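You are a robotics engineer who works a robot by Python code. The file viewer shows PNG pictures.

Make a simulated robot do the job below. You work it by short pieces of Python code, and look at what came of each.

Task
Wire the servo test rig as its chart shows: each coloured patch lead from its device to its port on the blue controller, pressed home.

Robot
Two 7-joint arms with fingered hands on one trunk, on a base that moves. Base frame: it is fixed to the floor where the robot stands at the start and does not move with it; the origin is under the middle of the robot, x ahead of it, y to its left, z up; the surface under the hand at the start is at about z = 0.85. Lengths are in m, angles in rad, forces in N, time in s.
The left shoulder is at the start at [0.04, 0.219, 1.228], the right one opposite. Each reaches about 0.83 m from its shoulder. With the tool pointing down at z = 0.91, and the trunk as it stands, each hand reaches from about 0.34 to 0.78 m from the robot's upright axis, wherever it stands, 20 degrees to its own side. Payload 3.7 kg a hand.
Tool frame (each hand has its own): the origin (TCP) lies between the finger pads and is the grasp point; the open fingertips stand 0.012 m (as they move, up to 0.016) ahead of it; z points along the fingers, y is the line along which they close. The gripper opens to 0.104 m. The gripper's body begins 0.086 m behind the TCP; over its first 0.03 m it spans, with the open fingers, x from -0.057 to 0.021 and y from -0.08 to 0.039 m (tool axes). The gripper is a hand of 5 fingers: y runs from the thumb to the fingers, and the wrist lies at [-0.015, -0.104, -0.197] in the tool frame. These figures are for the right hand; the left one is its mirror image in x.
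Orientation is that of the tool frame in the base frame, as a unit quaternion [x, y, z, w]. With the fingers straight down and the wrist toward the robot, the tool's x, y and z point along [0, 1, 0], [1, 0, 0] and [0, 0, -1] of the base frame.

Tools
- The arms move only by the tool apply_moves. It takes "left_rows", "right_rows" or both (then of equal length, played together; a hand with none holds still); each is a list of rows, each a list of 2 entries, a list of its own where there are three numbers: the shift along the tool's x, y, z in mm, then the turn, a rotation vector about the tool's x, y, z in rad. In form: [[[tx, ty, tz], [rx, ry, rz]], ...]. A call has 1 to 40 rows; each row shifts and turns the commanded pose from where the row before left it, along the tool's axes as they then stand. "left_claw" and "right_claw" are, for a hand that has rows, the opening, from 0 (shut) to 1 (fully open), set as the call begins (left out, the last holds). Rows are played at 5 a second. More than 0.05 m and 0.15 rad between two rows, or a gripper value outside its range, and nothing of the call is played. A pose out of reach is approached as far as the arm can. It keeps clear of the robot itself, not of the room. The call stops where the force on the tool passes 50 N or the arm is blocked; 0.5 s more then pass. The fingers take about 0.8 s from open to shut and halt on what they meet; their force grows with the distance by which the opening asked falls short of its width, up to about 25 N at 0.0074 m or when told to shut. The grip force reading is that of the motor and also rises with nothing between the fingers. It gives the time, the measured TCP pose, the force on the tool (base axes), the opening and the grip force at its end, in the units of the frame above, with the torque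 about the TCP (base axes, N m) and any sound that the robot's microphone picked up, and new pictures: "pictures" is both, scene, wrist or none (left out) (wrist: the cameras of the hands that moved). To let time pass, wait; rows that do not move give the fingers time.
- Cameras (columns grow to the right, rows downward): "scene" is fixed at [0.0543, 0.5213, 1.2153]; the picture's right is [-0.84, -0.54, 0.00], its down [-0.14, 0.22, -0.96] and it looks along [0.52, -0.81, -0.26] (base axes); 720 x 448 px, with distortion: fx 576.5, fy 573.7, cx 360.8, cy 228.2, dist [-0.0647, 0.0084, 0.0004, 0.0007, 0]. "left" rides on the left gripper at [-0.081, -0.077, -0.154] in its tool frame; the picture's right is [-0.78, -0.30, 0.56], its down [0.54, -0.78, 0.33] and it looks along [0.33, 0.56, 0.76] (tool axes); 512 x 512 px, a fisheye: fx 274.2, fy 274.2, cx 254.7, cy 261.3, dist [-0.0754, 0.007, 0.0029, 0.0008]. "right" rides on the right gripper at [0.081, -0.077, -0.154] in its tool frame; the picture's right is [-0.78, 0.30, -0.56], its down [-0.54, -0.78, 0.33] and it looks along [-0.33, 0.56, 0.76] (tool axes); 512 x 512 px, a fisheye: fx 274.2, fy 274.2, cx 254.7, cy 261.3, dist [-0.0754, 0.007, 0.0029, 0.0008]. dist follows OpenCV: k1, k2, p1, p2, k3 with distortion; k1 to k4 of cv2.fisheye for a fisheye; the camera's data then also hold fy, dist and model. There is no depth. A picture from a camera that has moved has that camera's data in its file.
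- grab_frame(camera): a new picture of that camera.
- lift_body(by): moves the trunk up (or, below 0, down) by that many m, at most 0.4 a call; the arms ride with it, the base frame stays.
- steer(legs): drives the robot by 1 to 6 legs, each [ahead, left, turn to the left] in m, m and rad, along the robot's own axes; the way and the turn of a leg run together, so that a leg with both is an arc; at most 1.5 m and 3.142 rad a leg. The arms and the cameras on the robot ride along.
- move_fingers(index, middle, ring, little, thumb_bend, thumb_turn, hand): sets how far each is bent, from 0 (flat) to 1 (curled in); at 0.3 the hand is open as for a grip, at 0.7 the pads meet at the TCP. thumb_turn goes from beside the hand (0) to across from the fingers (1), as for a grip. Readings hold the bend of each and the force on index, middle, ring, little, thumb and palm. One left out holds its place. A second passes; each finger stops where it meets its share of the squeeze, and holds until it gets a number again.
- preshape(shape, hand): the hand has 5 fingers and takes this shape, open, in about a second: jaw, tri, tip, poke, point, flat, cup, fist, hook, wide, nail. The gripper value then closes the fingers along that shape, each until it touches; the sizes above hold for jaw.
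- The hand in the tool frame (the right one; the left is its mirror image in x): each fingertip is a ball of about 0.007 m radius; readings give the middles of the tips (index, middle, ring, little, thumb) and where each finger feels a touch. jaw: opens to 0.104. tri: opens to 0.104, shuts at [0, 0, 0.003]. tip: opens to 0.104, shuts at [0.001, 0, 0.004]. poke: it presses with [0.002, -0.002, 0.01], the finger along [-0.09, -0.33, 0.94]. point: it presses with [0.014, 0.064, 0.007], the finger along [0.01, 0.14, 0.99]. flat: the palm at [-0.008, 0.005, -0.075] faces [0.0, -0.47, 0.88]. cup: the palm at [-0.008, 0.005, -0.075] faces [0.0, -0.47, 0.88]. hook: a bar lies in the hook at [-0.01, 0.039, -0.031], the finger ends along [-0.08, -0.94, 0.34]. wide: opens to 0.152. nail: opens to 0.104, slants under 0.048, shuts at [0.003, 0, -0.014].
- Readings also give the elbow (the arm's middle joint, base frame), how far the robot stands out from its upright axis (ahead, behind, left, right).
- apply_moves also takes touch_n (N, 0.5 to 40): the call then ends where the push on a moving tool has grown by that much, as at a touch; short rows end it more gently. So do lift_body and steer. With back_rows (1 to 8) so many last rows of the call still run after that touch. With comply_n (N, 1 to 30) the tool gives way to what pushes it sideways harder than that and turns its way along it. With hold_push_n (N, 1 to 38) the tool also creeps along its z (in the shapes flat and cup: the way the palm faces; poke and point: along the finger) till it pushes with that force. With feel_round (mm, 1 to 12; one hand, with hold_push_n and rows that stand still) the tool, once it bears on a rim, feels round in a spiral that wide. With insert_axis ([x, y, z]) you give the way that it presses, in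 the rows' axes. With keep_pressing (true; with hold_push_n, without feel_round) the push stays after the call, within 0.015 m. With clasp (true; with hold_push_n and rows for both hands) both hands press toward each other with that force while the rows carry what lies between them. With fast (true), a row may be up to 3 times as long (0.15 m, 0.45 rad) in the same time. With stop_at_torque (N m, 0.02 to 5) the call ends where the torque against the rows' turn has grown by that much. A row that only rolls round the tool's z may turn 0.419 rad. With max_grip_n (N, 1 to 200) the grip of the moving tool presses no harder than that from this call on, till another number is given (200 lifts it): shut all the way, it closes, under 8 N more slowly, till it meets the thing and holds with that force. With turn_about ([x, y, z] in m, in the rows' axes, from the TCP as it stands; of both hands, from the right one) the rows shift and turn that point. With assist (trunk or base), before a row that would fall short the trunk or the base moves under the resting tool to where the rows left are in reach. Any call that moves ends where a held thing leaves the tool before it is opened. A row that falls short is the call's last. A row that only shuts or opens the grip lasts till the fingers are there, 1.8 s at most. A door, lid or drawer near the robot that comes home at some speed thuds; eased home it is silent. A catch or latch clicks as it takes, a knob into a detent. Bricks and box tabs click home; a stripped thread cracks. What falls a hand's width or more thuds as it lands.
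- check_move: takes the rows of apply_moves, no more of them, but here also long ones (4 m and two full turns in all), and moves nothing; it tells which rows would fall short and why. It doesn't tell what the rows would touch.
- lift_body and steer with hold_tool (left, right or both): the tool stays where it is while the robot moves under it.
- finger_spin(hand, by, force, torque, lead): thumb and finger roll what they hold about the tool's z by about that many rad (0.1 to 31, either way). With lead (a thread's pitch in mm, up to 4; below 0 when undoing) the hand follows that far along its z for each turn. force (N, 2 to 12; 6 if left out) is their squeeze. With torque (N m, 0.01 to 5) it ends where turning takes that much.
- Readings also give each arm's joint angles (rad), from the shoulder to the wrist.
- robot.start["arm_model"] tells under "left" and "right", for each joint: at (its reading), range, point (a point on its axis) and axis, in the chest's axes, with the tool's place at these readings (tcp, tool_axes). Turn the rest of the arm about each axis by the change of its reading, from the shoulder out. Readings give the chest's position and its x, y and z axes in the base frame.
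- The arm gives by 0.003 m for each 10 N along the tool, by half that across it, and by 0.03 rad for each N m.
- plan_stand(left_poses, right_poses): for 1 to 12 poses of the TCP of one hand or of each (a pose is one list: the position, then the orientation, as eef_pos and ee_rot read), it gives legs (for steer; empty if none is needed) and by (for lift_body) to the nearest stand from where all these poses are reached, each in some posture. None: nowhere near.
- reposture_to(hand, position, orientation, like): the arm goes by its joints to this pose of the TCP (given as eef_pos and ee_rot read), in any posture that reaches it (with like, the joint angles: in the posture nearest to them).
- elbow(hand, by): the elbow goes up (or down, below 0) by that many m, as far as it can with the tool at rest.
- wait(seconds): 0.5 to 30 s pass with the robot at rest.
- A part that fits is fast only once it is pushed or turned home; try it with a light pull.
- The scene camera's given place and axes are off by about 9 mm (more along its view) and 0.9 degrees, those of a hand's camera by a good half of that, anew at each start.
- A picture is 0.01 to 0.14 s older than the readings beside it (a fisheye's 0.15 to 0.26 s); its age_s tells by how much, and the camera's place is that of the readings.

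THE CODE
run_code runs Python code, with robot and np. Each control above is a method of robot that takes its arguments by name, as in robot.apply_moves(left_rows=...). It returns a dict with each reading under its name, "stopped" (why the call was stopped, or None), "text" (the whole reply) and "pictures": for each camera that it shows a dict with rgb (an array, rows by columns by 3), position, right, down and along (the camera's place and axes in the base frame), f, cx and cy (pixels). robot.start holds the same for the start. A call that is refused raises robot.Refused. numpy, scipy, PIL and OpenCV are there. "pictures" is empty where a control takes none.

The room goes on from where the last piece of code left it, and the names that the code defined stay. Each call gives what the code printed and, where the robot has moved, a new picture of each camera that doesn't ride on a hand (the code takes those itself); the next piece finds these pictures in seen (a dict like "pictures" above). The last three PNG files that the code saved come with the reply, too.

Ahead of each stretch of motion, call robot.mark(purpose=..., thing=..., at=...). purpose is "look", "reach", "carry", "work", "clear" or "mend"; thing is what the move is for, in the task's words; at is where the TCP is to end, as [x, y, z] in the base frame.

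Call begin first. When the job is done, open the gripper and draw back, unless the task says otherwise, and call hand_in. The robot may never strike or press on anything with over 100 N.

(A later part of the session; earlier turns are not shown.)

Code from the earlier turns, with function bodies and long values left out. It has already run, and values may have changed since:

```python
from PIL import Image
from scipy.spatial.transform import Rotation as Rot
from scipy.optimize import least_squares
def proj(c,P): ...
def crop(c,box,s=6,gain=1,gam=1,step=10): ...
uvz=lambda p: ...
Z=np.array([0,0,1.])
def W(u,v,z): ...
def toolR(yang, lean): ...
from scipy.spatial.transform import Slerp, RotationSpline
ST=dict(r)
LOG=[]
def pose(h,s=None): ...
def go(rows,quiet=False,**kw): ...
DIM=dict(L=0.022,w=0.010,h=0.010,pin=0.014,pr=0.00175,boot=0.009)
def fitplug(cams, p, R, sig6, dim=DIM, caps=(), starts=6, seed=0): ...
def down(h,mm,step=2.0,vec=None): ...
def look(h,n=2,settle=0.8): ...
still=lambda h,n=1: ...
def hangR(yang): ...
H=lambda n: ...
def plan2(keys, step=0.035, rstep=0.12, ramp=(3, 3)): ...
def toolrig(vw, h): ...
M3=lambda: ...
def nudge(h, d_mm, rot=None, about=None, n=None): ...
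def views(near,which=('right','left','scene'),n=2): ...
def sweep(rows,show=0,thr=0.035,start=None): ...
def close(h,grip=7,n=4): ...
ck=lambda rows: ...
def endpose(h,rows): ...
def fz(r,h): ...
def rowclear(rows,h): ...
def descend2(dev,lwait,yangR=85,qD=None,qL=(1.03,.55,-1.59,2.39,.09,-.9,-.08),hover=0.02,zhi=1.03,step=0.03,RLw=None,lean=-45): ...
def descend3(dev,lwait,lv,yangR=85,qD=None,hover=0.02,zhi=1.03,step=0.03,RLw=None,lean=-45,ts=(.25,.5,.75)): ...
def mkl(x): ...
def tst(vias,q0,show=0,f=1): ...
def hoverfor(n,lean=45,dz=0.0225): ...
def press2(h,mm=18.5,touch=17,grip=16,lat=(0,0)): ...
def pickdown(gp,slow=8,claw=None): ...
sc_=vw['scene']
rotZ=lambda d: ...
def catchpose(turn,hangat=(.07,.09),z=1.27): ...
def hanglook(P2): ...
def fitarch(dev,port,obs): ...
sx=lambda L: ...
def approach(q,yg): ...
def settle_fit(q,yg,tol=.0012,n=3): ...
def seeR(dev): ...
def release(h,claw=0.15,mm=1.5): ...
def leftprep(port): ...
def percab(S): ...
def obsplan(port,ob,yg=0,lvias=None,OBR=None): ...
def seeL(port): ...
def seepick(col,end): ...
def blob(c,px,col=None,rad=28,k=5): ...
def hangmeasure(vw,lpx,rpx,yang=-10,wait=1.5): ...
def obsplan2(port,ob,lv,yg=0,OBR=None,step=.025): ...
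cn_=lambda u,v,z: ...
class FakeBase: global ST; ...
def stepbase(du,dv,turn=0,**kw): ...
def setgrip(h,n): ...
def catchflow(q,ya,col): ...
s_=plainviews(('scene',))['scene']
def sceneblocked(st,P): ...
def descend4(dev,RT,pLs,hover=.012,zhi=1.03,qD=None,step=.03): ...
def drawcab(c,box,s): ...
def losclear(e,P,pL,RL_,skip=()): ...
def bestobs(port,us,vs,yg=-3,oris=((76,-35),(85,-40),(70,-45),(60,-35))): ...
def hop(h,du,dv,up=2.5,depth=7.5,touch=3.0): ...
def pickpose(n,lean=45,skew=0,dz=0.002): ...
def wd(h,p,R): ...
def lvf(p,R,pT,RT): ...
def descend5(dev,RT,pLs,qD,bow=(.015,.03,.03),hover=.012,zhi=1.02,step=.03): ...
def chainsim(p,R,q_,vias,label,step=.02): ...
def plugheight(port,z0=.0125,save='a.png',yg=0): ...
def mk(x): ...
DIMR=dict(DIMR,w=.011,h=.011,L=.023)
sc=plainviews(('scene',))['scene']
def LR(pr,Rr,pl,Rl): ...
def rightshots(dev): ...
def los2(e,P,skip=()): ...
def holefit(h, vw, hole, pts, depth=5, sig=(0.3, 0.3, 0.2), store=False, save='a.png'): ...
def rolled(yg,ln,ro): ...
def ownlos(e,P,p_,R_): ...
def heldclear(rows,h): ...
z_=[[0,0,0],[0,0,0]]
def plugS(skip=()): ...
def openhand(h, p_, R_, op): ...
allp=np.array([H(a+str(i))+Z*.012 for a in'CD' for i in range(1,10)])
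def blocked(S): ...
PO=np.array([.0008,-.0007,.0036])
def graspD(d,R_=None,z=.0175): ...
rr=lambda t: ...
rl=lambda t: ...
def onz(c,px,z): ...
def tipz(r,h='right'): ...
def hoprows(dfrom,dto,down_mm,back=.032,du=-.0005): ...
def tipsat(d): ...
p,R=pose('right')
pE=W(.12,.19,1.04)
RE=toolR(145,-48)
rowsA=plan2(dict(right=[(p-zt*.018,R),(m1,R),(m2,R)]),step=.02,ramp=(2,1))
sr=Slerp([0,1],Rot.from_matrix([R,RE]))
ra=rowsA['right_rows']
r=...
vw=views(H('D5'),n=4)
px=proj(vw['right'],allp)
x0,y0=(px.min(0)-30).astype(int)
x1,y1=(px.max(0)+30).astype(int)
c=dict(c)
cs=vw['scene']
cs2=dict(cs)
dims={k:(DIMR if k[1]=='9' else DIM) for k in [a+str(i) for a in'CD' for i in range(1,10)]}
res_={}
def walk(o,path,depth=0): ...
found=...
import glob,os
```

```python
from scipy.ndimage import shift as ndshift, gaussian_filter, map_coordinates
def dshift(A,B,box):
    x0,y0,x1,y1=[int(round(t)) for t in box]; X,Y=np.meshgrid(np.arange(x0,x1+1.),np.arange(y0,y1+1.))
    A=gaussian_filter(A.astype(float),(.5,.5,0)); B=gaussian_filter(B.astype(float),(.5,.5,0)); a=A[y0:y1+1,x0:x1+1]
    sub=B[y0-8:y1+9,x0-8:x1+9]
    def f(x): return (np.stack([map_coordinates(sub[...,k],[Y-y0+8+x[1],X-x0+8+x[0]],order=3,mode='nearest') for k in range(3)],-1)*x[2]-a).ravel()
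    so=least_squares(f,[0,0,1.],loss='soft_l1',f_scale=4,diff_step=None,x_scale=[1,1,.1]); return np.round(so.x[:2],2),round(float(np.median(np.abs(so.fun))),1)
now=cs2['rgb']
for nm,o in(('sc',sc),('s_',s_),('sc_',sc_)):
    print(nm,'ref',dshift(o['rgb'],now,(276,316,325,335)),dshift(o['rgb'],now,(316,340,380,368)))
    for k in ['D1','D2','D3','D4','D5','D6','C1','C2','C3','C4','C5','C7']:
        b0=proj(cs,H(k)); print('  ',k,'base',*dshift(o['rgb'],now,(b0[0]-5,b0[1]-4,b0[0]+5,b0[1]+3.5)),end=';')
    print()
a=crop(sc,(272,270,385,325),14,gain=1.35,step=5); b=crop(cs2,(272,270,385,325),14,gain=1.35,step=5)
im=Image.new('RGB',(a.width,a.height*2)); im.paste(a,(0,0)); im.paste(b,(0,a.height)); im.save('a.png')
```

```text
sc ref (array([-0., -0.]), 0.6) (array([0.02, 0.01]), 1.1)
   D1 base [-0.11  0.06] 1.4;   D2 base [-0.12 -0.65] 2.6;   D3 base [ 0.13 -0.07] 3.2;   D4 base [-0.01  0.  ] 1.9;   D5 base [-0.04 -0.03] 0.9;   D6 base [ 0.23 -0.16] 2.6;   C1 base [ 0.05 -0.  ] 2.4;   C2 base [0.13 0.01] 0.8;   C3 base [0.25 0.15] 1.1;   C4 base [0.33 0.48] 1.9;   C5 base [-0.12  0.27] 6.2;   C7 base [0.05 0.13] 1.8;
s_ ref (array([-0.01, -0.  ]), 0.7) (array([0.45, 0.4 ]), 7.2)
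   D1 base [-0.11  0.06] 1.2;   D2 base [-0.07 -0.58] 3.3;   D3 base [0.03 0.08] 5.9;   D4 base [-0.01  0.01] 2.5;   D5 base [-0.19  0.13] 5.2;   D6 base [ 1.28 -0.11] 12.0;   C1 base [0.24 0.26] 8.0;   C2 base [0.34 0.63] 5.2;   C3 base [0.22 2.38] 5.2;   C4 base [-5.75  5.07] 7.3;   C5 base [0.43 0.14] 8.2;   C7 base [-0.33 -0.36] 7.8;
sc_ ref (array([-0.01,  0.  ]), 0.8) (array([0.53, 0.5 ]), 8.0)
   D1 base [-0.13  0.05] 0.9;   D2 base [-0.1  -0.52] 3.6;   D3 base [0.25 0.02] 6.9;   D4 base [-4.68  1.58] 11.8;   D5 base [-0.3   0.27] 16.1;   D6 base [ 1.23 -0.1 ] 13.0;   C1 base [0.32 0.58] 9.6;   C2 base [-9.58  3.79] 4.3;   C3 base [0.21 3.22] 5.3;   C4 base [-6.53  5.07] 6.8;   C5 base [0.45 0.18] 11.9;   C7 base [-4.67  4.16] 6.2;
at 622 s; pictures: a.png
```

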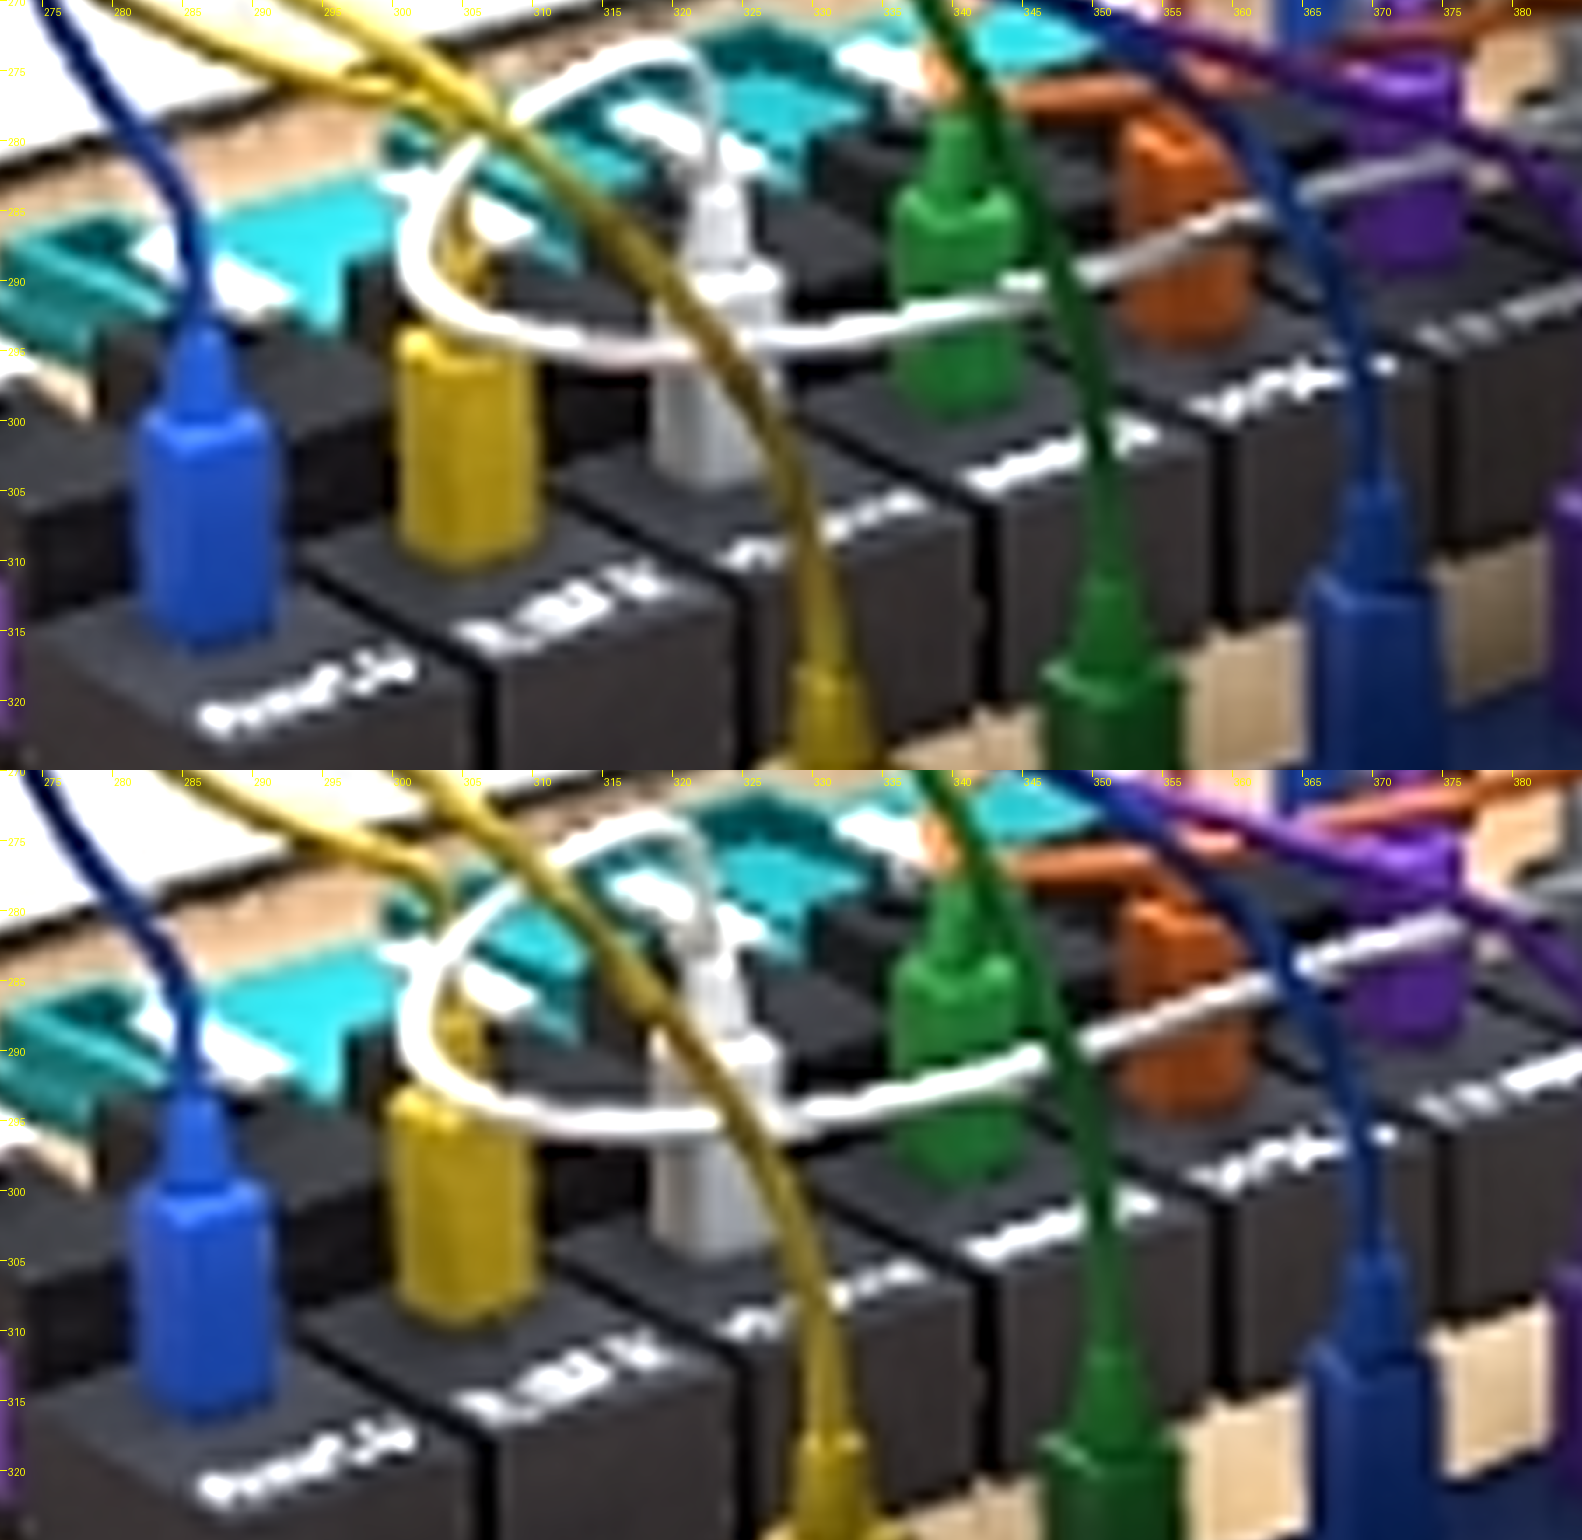

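```python
p,R=pose('right'); R4=toolR(177,-38)
gD2=graspD('D2',R4,.0165)+M3().T@np.array([.0003,.0003,0]); hv=gD2-R4[:,2]*.028; print(uvz(gD2),uvz(hv))
sr=Slerp([0,1],Rot.from_matrix([R,R4]))
rows=plan2(dict(right=[(W(.04,.178,1.012),sr(.4).as_matrix()),(W(-.045,.16,.975),sr(.8).as_matrix()),(W(-.087,.142,.942),R4),(hv,R4)]),step=.035,ramp=(3,4))
st=sweep(rows,thr=.05); print(ck(rows)); print(rowclear(rows,'right'))
```

```text
[-0.0965  0.1115  0.8986] [-0.0956  0.1287  0.9207]
  rows 12 near: [(0.012, 'r:lead', 'yellow', 'index', 11), (0.021, 'r:horn', 'index', 11), (0.025, 'r:servo', 'index', 11), (0.031, 'r:dev', 'index', 11), (0.039, 'r:axle', 'index', 11)]
  end right [ 1.13  0.58 -1.25  1.11  2.11 -1.41 -0.65] elbow [0.2  0.03 1.1 ] min margin 0.48
every row is in reach
[(0.125, 'bl', 'ind'), (0.115, 'bl', 'ind'), (0.101, 'bl', 'thu'), (0.084, 'bl', 'thu'), (0.07, 'bl', 'thu'), (0.06, 'bl', 'thu'), (0.053, 'pu', 'thu'), (0.041, 'gr', 'thu'), (0.034, 'wh', 'thu'), (0.021, 'ye', 'ind'), (0.015, 'ye', 'ind'), (0.012, 'ye', 'ind')]
at 622 s; pictures: scene
```

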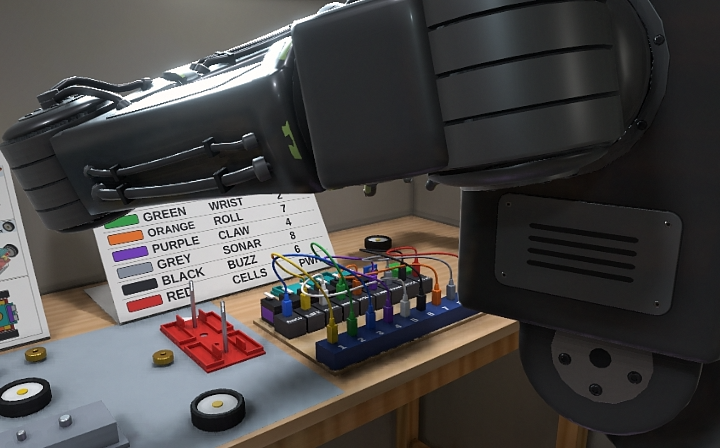

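```python
robot.mark(purpose='mend',thing='yellow patch lead plug at LIFT',at=[float(x) for x in gD2])
r=go(rows,right_claw=0.135)
vw=views(H('D2'),('right',)); p_,R_=toolrig(vw,'right'); p,R=pose('right')
print('cam-arm',np.round(M3()@(p_-p)*1000,1),'axis line hits',np.round(M3()@(p_+R_@(PO+[0,0,.028])-H('D2'))*1000,1),uvz(p))
c=vw['right']; px=proj(c,H('D2')+Z*.015); print(px, proj(c,H('D2')))
crop(c,(int(px[0])-22,int(px[1])-24,int(px[0])+22,int(px[1])+22),18,gain=1.7,step=5).save('b.png')
```

```text
t 624.4 stopped: None
  > right joints allow a turn about the tool's z of: [2.793, -0.698]
  right uvz [-0.0955  0.1264  0.9219] F [-0.1 -0.7 -0.4] T [-0.01  0.02  0.  ] open 0.0119 grip 0.0 ff [0.0, 0.0, 0.0, 0.0, 0.0, 0.1] 
     q [1.147, 0.59, -1.264, 1.126, 2.124, -1.4, -0.642] elbow [0.205 0.032 1.104] tips [-0.0005, 0.0144, 0.0039] [0.0001, -0.0145, 0.0028]
  cam [ 0.2 -0.1  0.9  0.1  0.3 -0.2] D1(0.81 2.7,-6.2 r7.2) D2(0.79 -1.7,1.2 r1.5) D4(0.78 -1.2,0.7 r0.6) D5(0.81 -0.3,0.7 r0.4)
cam-arm [-0.7  0.1 -0.7] axis line hits [-0.5 -2.5 16.7] [-0.0958  0.1259  0.9215]
[233.1012 324.6925] [235.1597 331.9919]
at 624 s; pictures: scene, b.png
```

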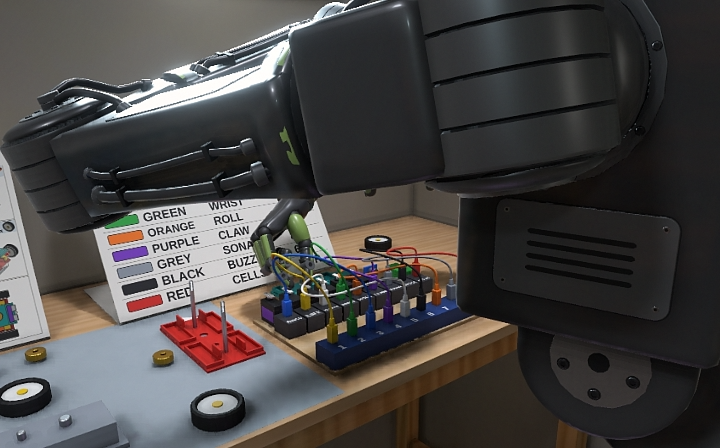

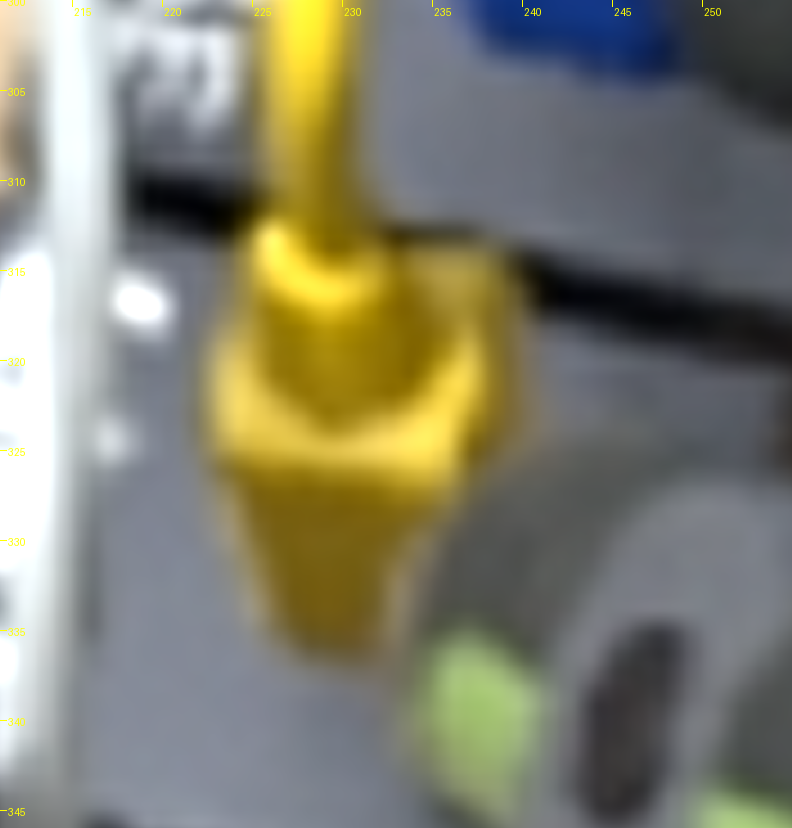

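```python
a=np.array([onz(c,np.array(x,float),.9033) for x in[(222.8,325.3),(236,327),(238.5,313.7)]])
print(np.round((a-uvz(H('D2'))[:2])*1000,1).tolist(),[round(float(np.degrees(np.arctan2(*(b-a_)[::-1]))),1) for a_,b in zip(a,a[1:])],'centre',np.round(((a[0]+a[2])/2-uvz(H('D2'))[:2])*1000,1))
print(np.round(M3()@R_,2))
```

```text
[[5.7, -5.1], [4.5, 4.5], [-6.2, 3.3]] [96.8, -173.5] centre [-0.2 -0.9]
[[-0.04 -1.   -0.03]
 [-0.79  0.05 -0.62]
 [ 0.62  0.   -0.79]]
at 624 s; pictures: none, as the robot has not moved
```

```python
p,R=pose('right'); R5=Rot.from_rotvec(Z*np.radians(5)).as_matrix()@R
cpt=p+R@(PO+[0,0,.028])+M3().T@np.array([.0006,.0023,0]); g=cpt-R5@PO
rows=plan2(dict(right=[(g-R5[:,2]*.016,R5),(g,R5)]),step=.01,ramp=(1,2)); st=sweep(rows,thr=.02); print(ck(rows))
r=go(rows)
vw=tipsat('D2'); print(uvz(pose('right')[0]),uvz(g))
```

```text
rows 5 near: [(0.001, 'r:lead', 'yellow', 'index', 4), (0.009, 'r:horn', 'little', 4), (0.01, 'r:dev', 'index', 4), (0.014, 'r:servo', 'thumb', 2)]
  end right [ 1.11  0.56 -1.28  1.1   2.11 -1.43 -0.73] elbow [0.2  0.03 1.09] min margin 0.55
every row is in reach
t 625.8 stopped: None
  > right_touch: [[0.0001, 0.026, -0.0069], -, -, -, -]
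  > right joints allow a turn about the tool's z of: [2.793, -0.698]
  right uvz [-0.0961  0.1119  0.8998] F [0.8 0.8 2.2] T [ 0.02  0.05 -0.01] open 0.0119 grip 0.1 ff [2.0, 0.1, 0.1, 0.0, 0.0, 0.0] 
     q [1.126, 0.56, -1.3, 1.107, 2.122, -1.417, -0.719] elbow [0.197 0.03  1.099] tips [-0.0001, 0.0128, 0.0035] [0.0001, -0.0145, 0.0028]
  cam [-0.4 -0.   0.4 -0.1 -0.7 -0.1] D1(0.77 8.3,-12.2 r14.4) D2(0.84 0.3,0.7 r0.8) D4(0.77 0.8,0.3 r0.1)
tips [array([-13.1,   0.4,  16.4]), array([14.1,  1.6, 17.1])]
[-0.0967  0.1119  0.8993] [-0.0964  0.1109  0.8995]
at 626 s; pictures: scene, b.png
```

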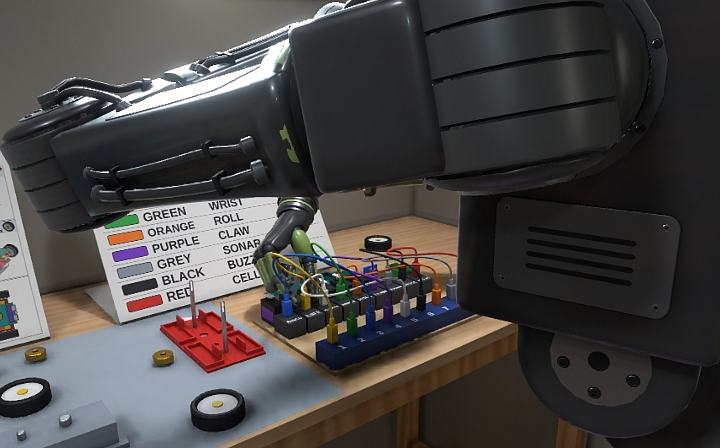

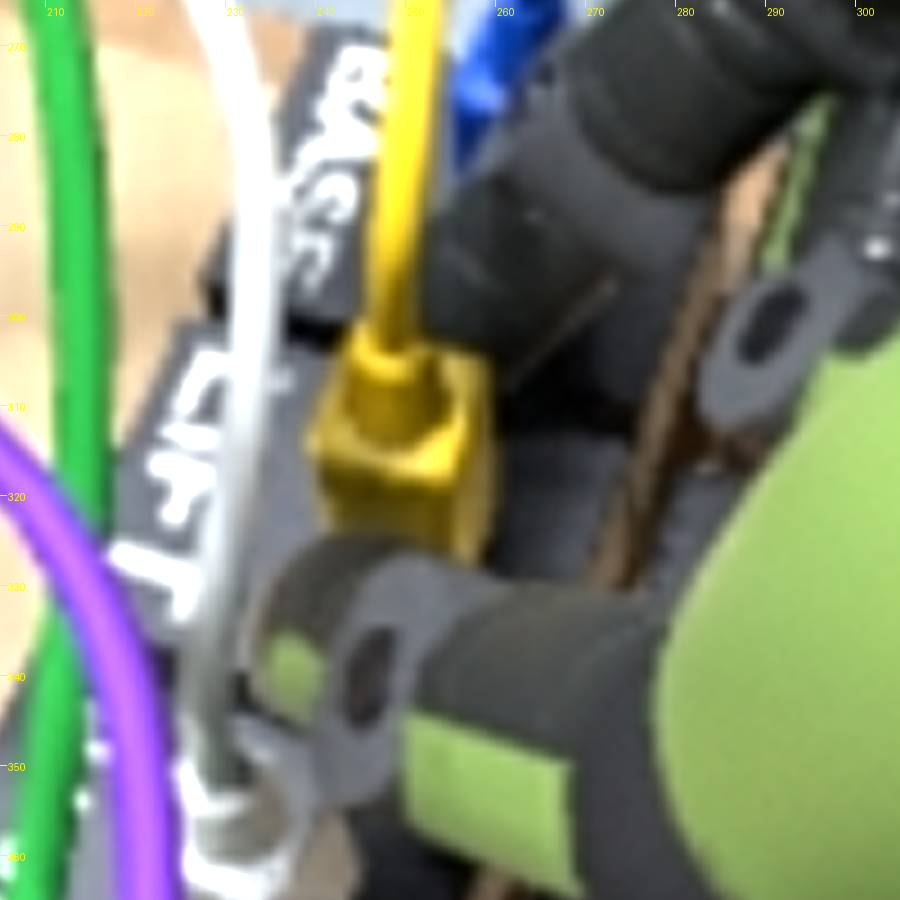

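```python
robot.mark(purpose='mend',thing='yellow patch lead plug into LIFT',at=[float(x) for x in pose('right')[0]-Z*.003])
r=close('right',14,4); print('pinch z',tipz(r))
ok=abs(r['right_fingertips'][0][0]-r['right_fingertips'][4][0])<.003 and r['right_opening']>.004
if ok:
    r=press2('right',mm=11.5,touch=18,grip=20,lat=(0,.4)); print('pinch z',tipz(r))
vw=tipsat('D2')
c=look('scene',6,0); b0=proj(cs,H('D2')); print('D2 vs before',dshift(sc['rgb'],c['rgb'],(b0[0]-5,b0[1]-4,b0[0]+5,b0[1]+3.5)))
crop(c,(272,270,345,325),16,gain=1.35,step=5).save('a.png')
```

```text
right open 0.0061 ff [13.1, 0.1, 0.0, 0.0, 14.0, 0.1] tips [0.0005, 0.0091, 0.0035] [-0.0002, -0.0117, 0.004] F [-0.32, -0.56, 0.29] ['right_touch: [[0.0007, 0.0043, 0.0047], -, -, -, [0.0009, -0.006, 0.0032]]']
pinch z 16.3
t 630.1 stopped: None
  > left_mean force: [-0.36, 0.11, -0.17]
  > right_mean force: [-2.27, -3.77, 13.58]
  > right_touch: [[0.0019, 0.0051, 0.0026], -, -, -, [0.0015, -0.0059, 0.0036]]
  > right joints allow a turn about the tool's z of: [2.793, -0.524]
  right uvz [-0.0973  0.1135  0.8949] F [ 4.7 -0.6 13.2] T [-0.07 -0.02  0.  ] open 0.0061 grip 19.7 ff [18.5, 0.0, 0.1, 0.0, 23.6, 0.1] 
     q [1.117, 0.541, -1.295, 1.07, 2.121, -1.424, -0.74] elbow [0.191 0.031 1.096] tips [0.0017, 0.0078, 0.0024] [0.0036, -0.0112, 0.0031]
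went [ 0.1  1.6 -4.3]
pinch z 14.4
  cam [ 0.5 -0.   0.2  0.1  1.2  0.6] D2(0.83 -1.7,0.3 r0.7) D3(0.73 16.2,-39.7 r43.5) D4(0.75 -1.3,0.2 r0.3) D5(0.79 -0.7,0.8 r0.7)
tips [array([-9.2,  1.1, 14.1]), array([ 9.9, -0.2, 14.6])]
D2 vs before (array([-0.11,  0.09]), 5.8)
at 630 s; pictures: scene, b.png, a.png
```

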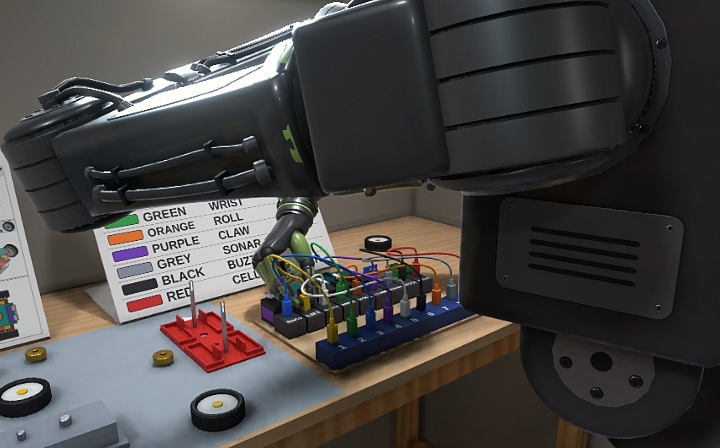

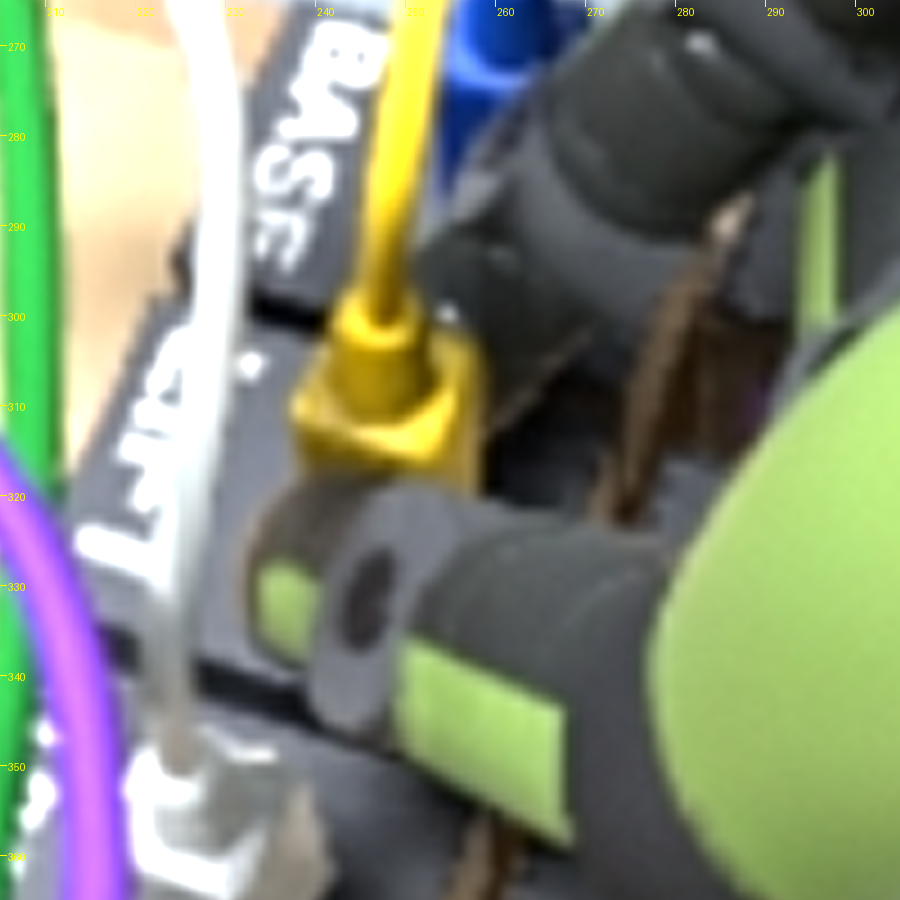

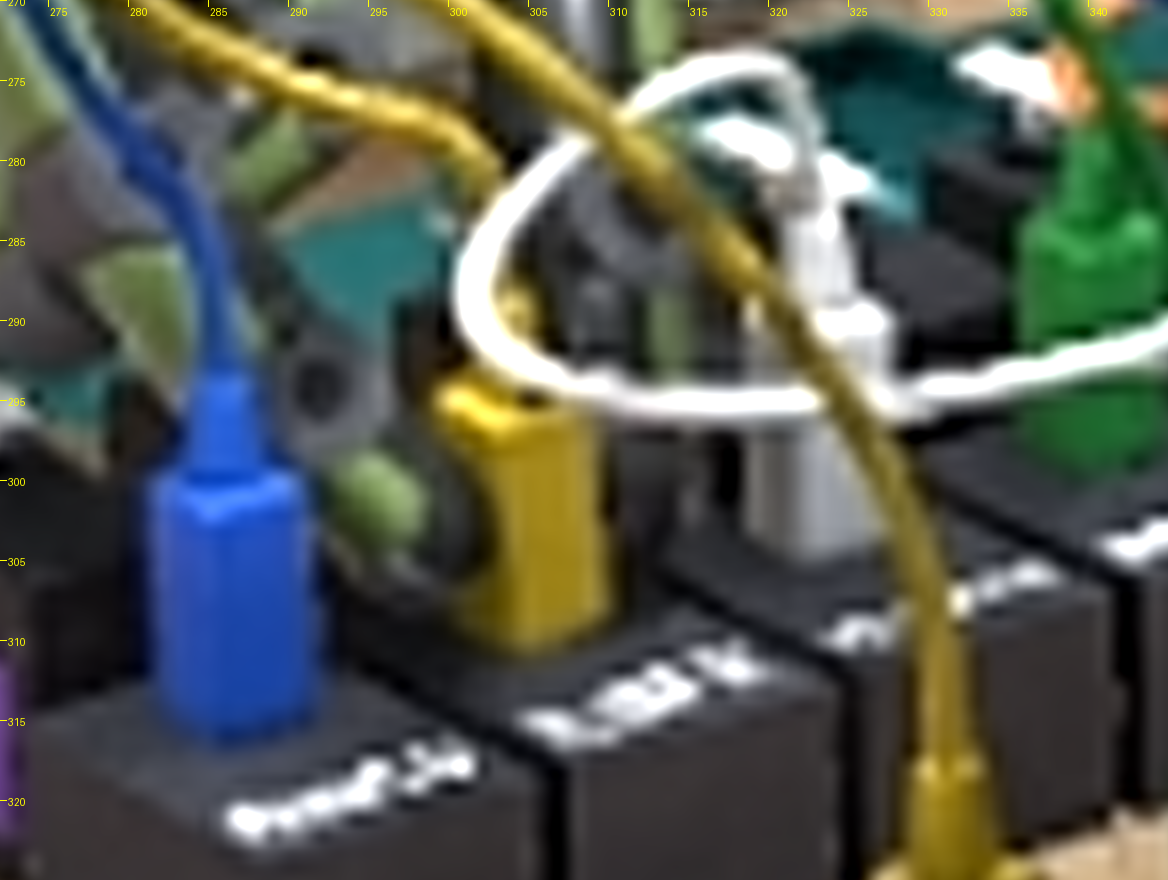

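```python
robot.mark(purpose='work',thing='yellow patch lead plug at LIFT (light pull)',at=[float(x) for x in pose('right')[0]+Z*.003])
tot=0
for mm in (9.0,None,None):
    f=fz(r,'right')
    if f<-2.4: break
    mm=mm or min(max((f+3.2)/1.9,.9),2.5); tot+=mm
    rows=down('right',-mm,3.0); rows['right_rows']+=still('right',3)['right_rows']; r=go(rows,quiet=True)
    print('up %.1f'%mm,np.round(M3()@np.array(r['right_mean force']),1),'pinch z',tipz(r),[l for l in r['text'].split('\n') if l.startswith('heard')])
c=look('scene',6,0); print('D2 vs before',dshift(sc['rgb'],c['rgb'],(b0[0]-5,b0[1]-4,b0[0]+5,b0[1]+3.5)))
crop(c,(272,270,345,325),16,gain=1.35,step=5).save('a.png')
```

```text
up 9.0 [ 2.6 -0.   0. ] pinch z 15.8 []
up 1.7 [2.1 0.3 0.1] pinch z 16.6 []
up 1.7 [ 2.4 -0.2  0. ] pinch z 16.6 []
D2 vs before (array([ 0.21, -0.07]), 7.5)
at 633 s; pictures: scene, a.png
```

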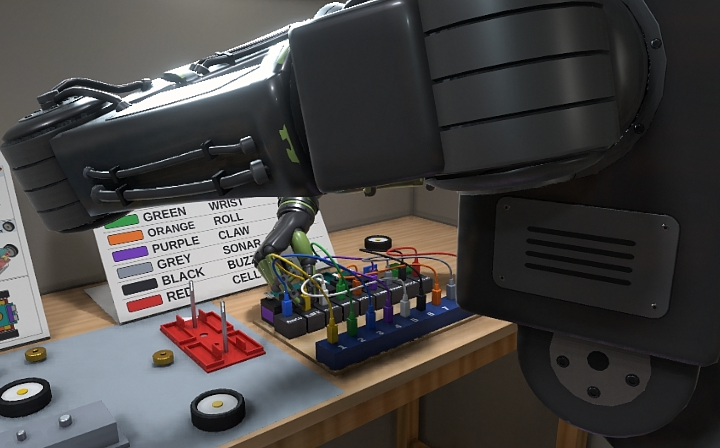

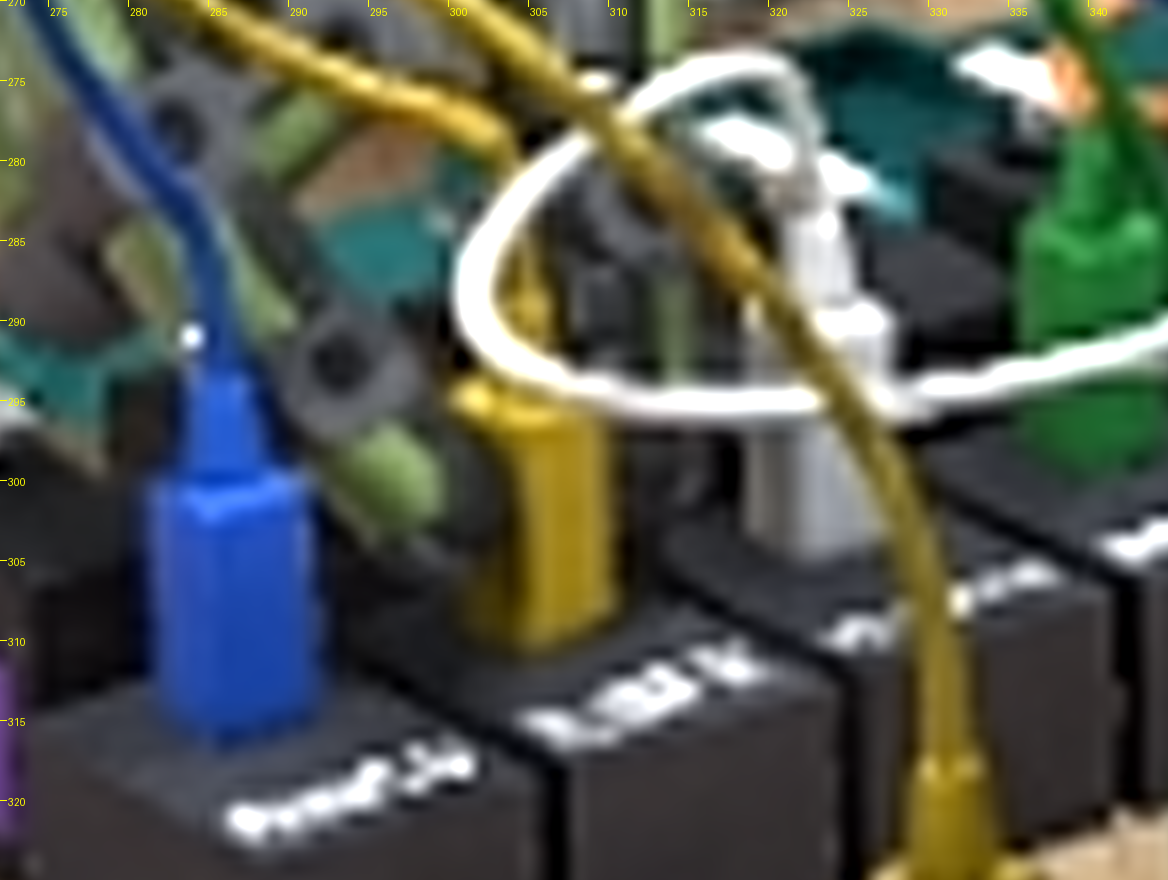

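```python
print(uvz(pose('right')[0]),ST['right_fingertips'][0],ST['right_fingertips'][4])
for it in range(3):
    f=fz(r,'right')
    if f<-2.4: break
    mm=min(max((f+3.2)/2.2,.8),1.4); tot+=mm
    rows=down('right',-mm,3.0); rows['right_rows']+=still('right',3)['right_rows']; r=go(rows,quiet=True)
    print('up %.1f'%mm,np.round(M3()@np.array(r['right_mean force']),1),'pinch z',tipz(r),uvz(pose('right')[0]),r['right_fingertips'][0],r['right_fingertips'][4],[l for l in r['text'].split('\n') if l.startswith('heard')])
c=look('scene',6,0); print('D2 vs before',dshift(sc['rgb'],c['rgb'],(b0[0]-5,b0[1]-4,b0[0]+5,b0[1]+3.5)),tot)
crop(c,(272,270,345,325),16,gain=1.35,step=5).save('a.png')
```

```text
[-0.0977  0.1125  0.8994] [0.0018, 0.009, 0.0044] [-0.0018, -0.0097, 0.0026]
up 1.4 [ 2.5 -0.6 -1.2] pinch z 15.9 [-0.0963  0.1114  0.8982] [0.0018, 0.009, 0.0044] [-0.0004, -0.0103, 0.0026] []
up 0.9 [ 1.4 -0.4 -1.4] pinch z 17.7 [-0.0961  0.1111  0.9001] [0.0018, 0.009, 0.0044] [0.0002, -0.0113, 0.0034] []
up 0.8 [ 2.5 -0.1 -1.6] pinch z 18.2 [-0.0966  0.1112  0.9006] [0.0018, 0.009, 0.0044] [0.0002, -0.0113, 0.0034] []
D2 vs before (array([-0.09, -0.45]), 10.9) 15.544497607655503
at 636 s; pictures: scene, a.png
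```

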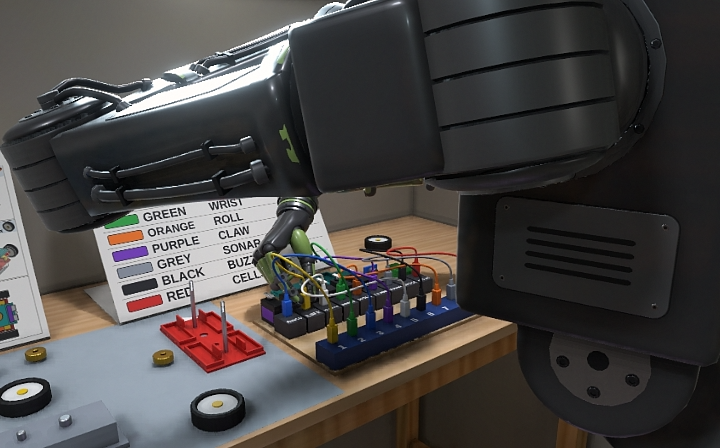

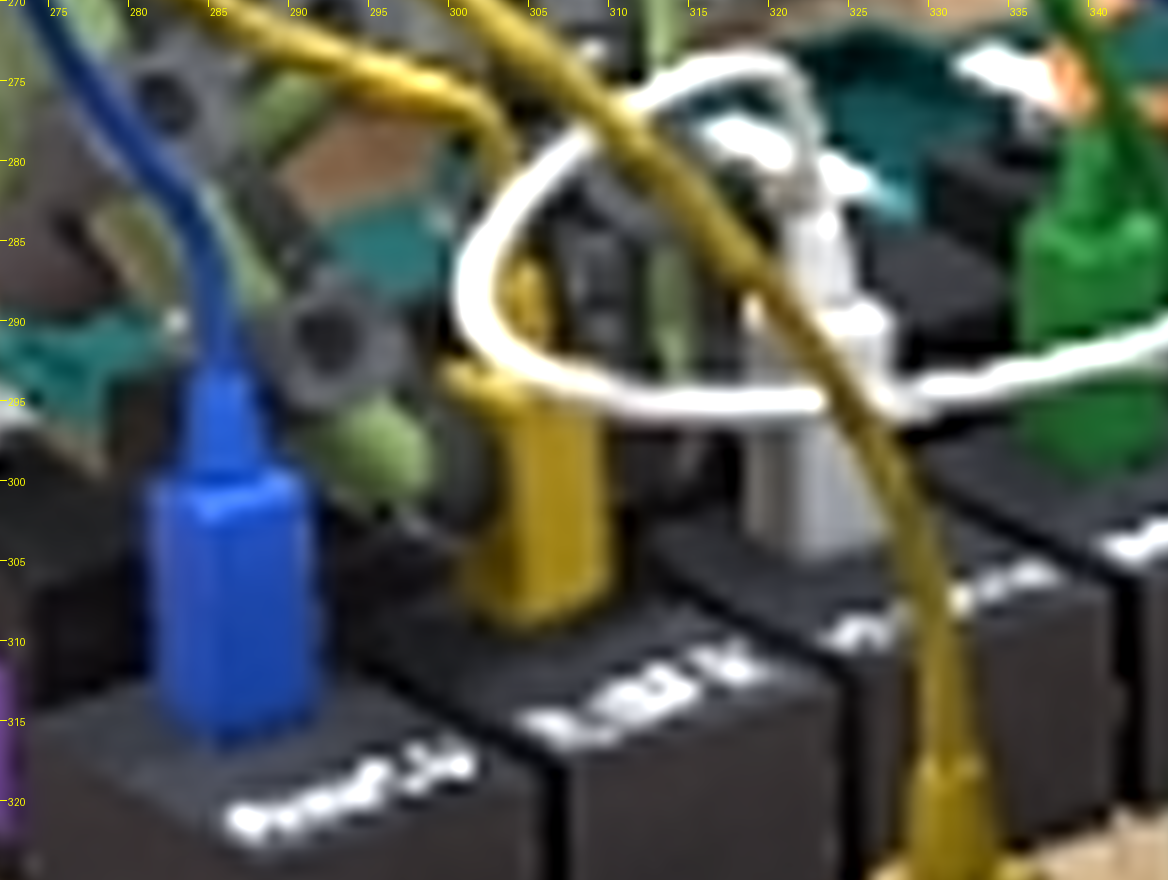

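```python
for e in LOG:
    if e['time']>594:
        h='right'; m=e.get(h+'_mean force')
        print('%.1f'%e['time'],np.round(uvz(np.array(e[h+'_eef_pos'])),4),'pz',tipz(e),'F',np.round(M3()@e[h+'_contact_force'],1),'mean',None if m is None else np.round(M3()@m,1),'ff',e[h+'_finger forces'][0],e[h+'_finger forces'][4],[l for l in e['text'].split('\n') if l.startswith('heard')])
print('all pulls: peak readings')
for e in LOG:
    for h in('left','right'):
        m=e.get(h+'_mean force'); F=e[h+'_contact_force']
        if (m is not None and m[2]<-2) or F[2]<-2.5: print('%.1f'%e['time'],h,'sock %d'%(round(uvz(np.array(e[h+'_eef_pos']))[0]/.0321)+5),'inst %.1f'%F[2],'mean',None if m is None else m[2],'pz',tipz(e,h))
```

```text
594.3 [0.0325 0.1123 0.9008] pz 17.9 F [-0.5  0.   0. ] mean None ff 0.1 0.4 []
596.0 [0.0326 0.112  0.9006] pz 18.0 F [-0.8 -0.8  0. ] mean [-0.5 -0.2 -0.1] ff 12.4 12.0 []
596.9 [0.0324 0.1105 0.9023] pz 19.9 F [-0.5  0.6 -4.5] mean [-0.4 -0.2 -4.4] ff 11.4 11.4 []
600.0 [-0.0325  0.1141  0.9015] pz 19.2 F [-0.5 -1.2 -0.6] mean None ff 0.0 0.1 []
600.9 [-0.0336  0.1102  0.9   ] pz 17.5 F [1.4 0.7 0.7] mean None ff 1.5 0.1 []
602.6 [-0.0338  0.1104  0.8987] pz 16.1 F [1.8 0.  0.4] mean [ 0.8 -0.   0.2] ff 12.5 13.7 []
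603.7 [-0.034   0.1102  0.8992] pz 16.6 F [ 1.8  0.6 -3.2] mean [ 1.2 -0.  -3. ] ff 11.8 13.5 []
604.6 [-0.0316  0.1086  0.9008] pz 18.2 F [ 1.5  1.3 -6.8] mean [ 1.1  1.  -6.4] ff 11.4 12.5 []
607.5 [-0.0644  0.111   0.8996] pz 17.2 F [-1.1  0.3  1. ] mean None ff 0.2 0.8 []
609.2 [-0.065   0.1096  0.9006] pz 17.9 F [-0.3 -0.3  3.5] mean [1.  0.3 1.2] ff 13.5 13.2 []
610.3 [-0.0642  0.1114  0.9005] pz 17.4 F [-2.3 -0.7 -1.9] mean [-2.2 -1.  -2.2] ff 13.9 11.8 []
611.2 [-0.0642  0.1115  0.9009] pz 17.8 F [-1.9 -0.6 -4.7] mean [-1.7 -1.1 -3.9] ff 13.0 11.9 []
614.1 [-0.0963  0.11    0.8984] pz 15.9 F [-0.9  0.5  0.9] mean None ff 0.8 0.4 []
615.7 [-0.0959  0.1101  0.8982] pz 16.0 F [ 2.  -1.3 -0.4] mean [1.4 0.3 0.5] ff 13.8 15.3 []
616.8 [-0.0964  0.1099  0.9012] pz 19.0 F [ 0.9  1.7 -7.1] mean [ 0.9 -0.1 -7.2] ff 13.0 13.6 []
618.9 [-0.0841  0.1535  0.9595] pz 76.8 F [0.2 0.2 0.1] mean None ff 0.1 0.0 []
621.6 [0.1219 0.1901 1.0392] pz 157.3 F [-0.4  0.5  0.2] mean None ff 0.0 0.0 []
624.4 [-0.0955  0.1264  0.9219] pz 39.1 F [-0.1 -0.7 -0.4] mean None ff 0.0 0.0 []
625.8 [-0.0961  0.1119  0.8998] pz 17.3 F [0.8 0.8 2.2] mean None ff 2.0 0.0 []
627.5 [-0.0973  0.112   0.8992] pz 16.3 F [ 1.3 -0.  -0.2] mean [ 0.6 -0.1  0.3] ff 13.1 14.0 []
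630.1 [-0.0973  0.1135  0.8949] pz 14.4 F [ 4.7 -0.6 13.2] mean [ 4.3 -1.1 13.6] ff 18.5 23.6 []
631.4 [-0.0958  0.1124  0.8984] pz 15.8 F [ 2.4  0.9 -0.3] mean [ 2.6 -0.   0. ] ff 19.0 21.2 []
632.3 [-0.0956  0.1121  0.8989] pz 16.6 F [2.7 0.2 0.1] mean [2.1 0.3 0.1] ff 18.4 20.9 []
633.2 [-0.0977  0.1125  0.8994] pz 16.6 F [3.1 0.9 0.4] mean [ 2.4 -0.2  0. ] ff 17.7 20.3 []
634.4 [-0.0963  0.1114  0.8982] pz 15.9 F [ 1.6 -0.1 -0.9] mean [ 2.5 -0.6 -1.2] ff 17.5 19.9 []
635.2 [-0.0961  0.1111  0.9001] pz 17.7 F [ 2.  -0.5 -1.3] mean [ 1.4 -0.4 -1.4] ff 18.0 19.4 []
636.1 [-0.0966  0.1112  0.9006] pz 18.2 F [ 3.5  0.2 -1.1] mean [ 2.5 -0.1 -1.6] ff 17.5 19.7 []
all pulls: peak readings
49.3 right sock 1 inst -3.5 mean -4.48 pz 14.2
67.7 left sock 3 inst -5.9 mean -4.43 pz 13.2
128.4 right sock 2 inst -2.6 mean -2.42 pz 14.3
142.5 left sock 1 inst -3.8 mean -3.77 pz 15.4
199.7 left sock 5 inst -5.4 mean -4.31 pz 14.5
239.9 right sock 4 inst -2.7 mean -2.23 pz 12.1
251.4 left sock 2 inst -3.5 mean -2.8 pz 14.1
291.8 right sock 5 inst -3.8 mean -2.97 pz 17.3
310.5 left sock 7 inst -3.1 mean -2.73 pz 15.1
356.4 right sock 6 inst 0.0 mean -2.14 pz 17.0
371.2 left sock 4 inst -6.6 mean -5.16 pz 13.8
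411.3 right sock 7 inst -4.2 mean -3.93 pz 16.9
423.8 left sock 8 inst -3.7 mean -2.61 pz 16.6
465.7 right sock 8 inst -5.4 mean -4.94 pz 14.9
505.5 left sock 6 inst -3.1 mean -1.66 pz 17.2
506.4 left sock 6 inst -5.4 mean -4.97 pz 18.4
574.2 right sock 9 inst -5.1 mean -4.27 pz 14.5
588.6 left sock 9 inst -3.8 mean -3.81 pz 13.7
596.9 right sock 6 inst -4.5 mean -4.41 pz 19.9
603.7 right sock 4 inst -3.2 mean -3.01 pz 16.6
604.6 right sock 4 inst -6.8 mean -6.35 pz 18.2
610.3 right sock 3 inst -1.9 mean -2.18 pz 17.4
611.2 right sock 3 inst -4.7 mean -3.94 pz 17.8
616.8 right sock 2 inst -7.1 mean -7.16 pz 19.0
at 636 s; pictures: none, as the robot has not moved
```

```python
CD=DIM; p,R=pose('right'); zA=uvz(p)
robot.mark(purpose='mend',thing='yellow patch lead plug into LIFT',at=[float(x) for x in p+Z*.0125])
rows=nudge('right',(1.2,0,1.5),n=1); rows['right_rows']+=down('right',-10.5,3.5)['right_rows']+still('right',2)['right_rows']
r=go(rows); print('rose',np.round((uvz(pose('right')[0])-zA)*1000,1),'pinch z',tipz(r))
vw=views(H('D2'),('right','left','scene'))
crop(vw['scene'],(285,268,330,320),18,gain=1.35,step=5).save('a.png')
crop(vw['right'],(225,285,280,345),15,gain=1.7,step=5).save('b.png')
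px=proj(vw['left'],H('D2')+Z*.015); print(px); crop(vw['left'],(int(px[0])-22,int(px[1])-16,int(px[0])+22,int(px[1])+16),20,gain=2,step=5).save('c.png')
for k in vw: print(k,np.round(proj(vw[k],H('D2')),1),np.round(proj(vw[k],H('D2')+Z*.015),1))
```

```text
t 637.6 stopped: None
  > left_mean force: [-0.28, -0.01, 0.08]
  > right_mean force: [0.38, 0.21, -0.37]
  > right_touch: [[0.0009, 0.0051, 0.0037], -, -, -, [0.0004, -0.0062, 0.003]]
  > right joints allow a turn about the tool's z of: [2.967, -0.698]
  > heard: pop
  right uvz [-0.096   0.1103  0.9156] F [0.4 0.2 0. ] T [ 0.02 -0.   -0.02] open 0.005 grip 20.4 ff [19.4, 0.0, 0.1, 0.0, 19.4, 0.0] 
     q [1.138, 0.576, -1.279, 1.147, 2.117, -1.428, -0.679] elbow [0.201 0.033 1.102] tips [0.0018, 0.009, 0.0044] [0.0009, -0.0105, 0.0025]
rose [ 0.6 -1.  15. ] pinch z 33.7
  cam [ 0.   0.2  0.8 -0.2 -0.4 -0.7] D1(0.79 2.8,-6.7 r7.1) D2(0.84 -0.2,0.3 r0.4) D4(0.77 -0.7,0.3 r0.5)
  cam [ 0.7 -0.3  0.1  1.5  0.9 -0.2] C1(0.93 -0.6,0.7 r0.1) C2(0.95 -0.8,0.7 r0.2) C3(0.97 -0.7,0.7 r0.1) C4(0.99 -0.7,0.7 r0.1) D1(0.77 1.2,3.3 r3.2) D3(0.98 -0.7,0.8 r0.1) D5(0.82 -0.3,0.2 r0.6) D6(0.98 -0.8,0.6 r0.1)
[376.9063 413.1716]
right [254.3 334.1] [253.5 326.8]
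left [383.5 408.9] [376.9 413.2]
scene [305.6 309.4] [305.3 299.9]
at 638 s; pictures: scene, a.png, b.png, c.png
```

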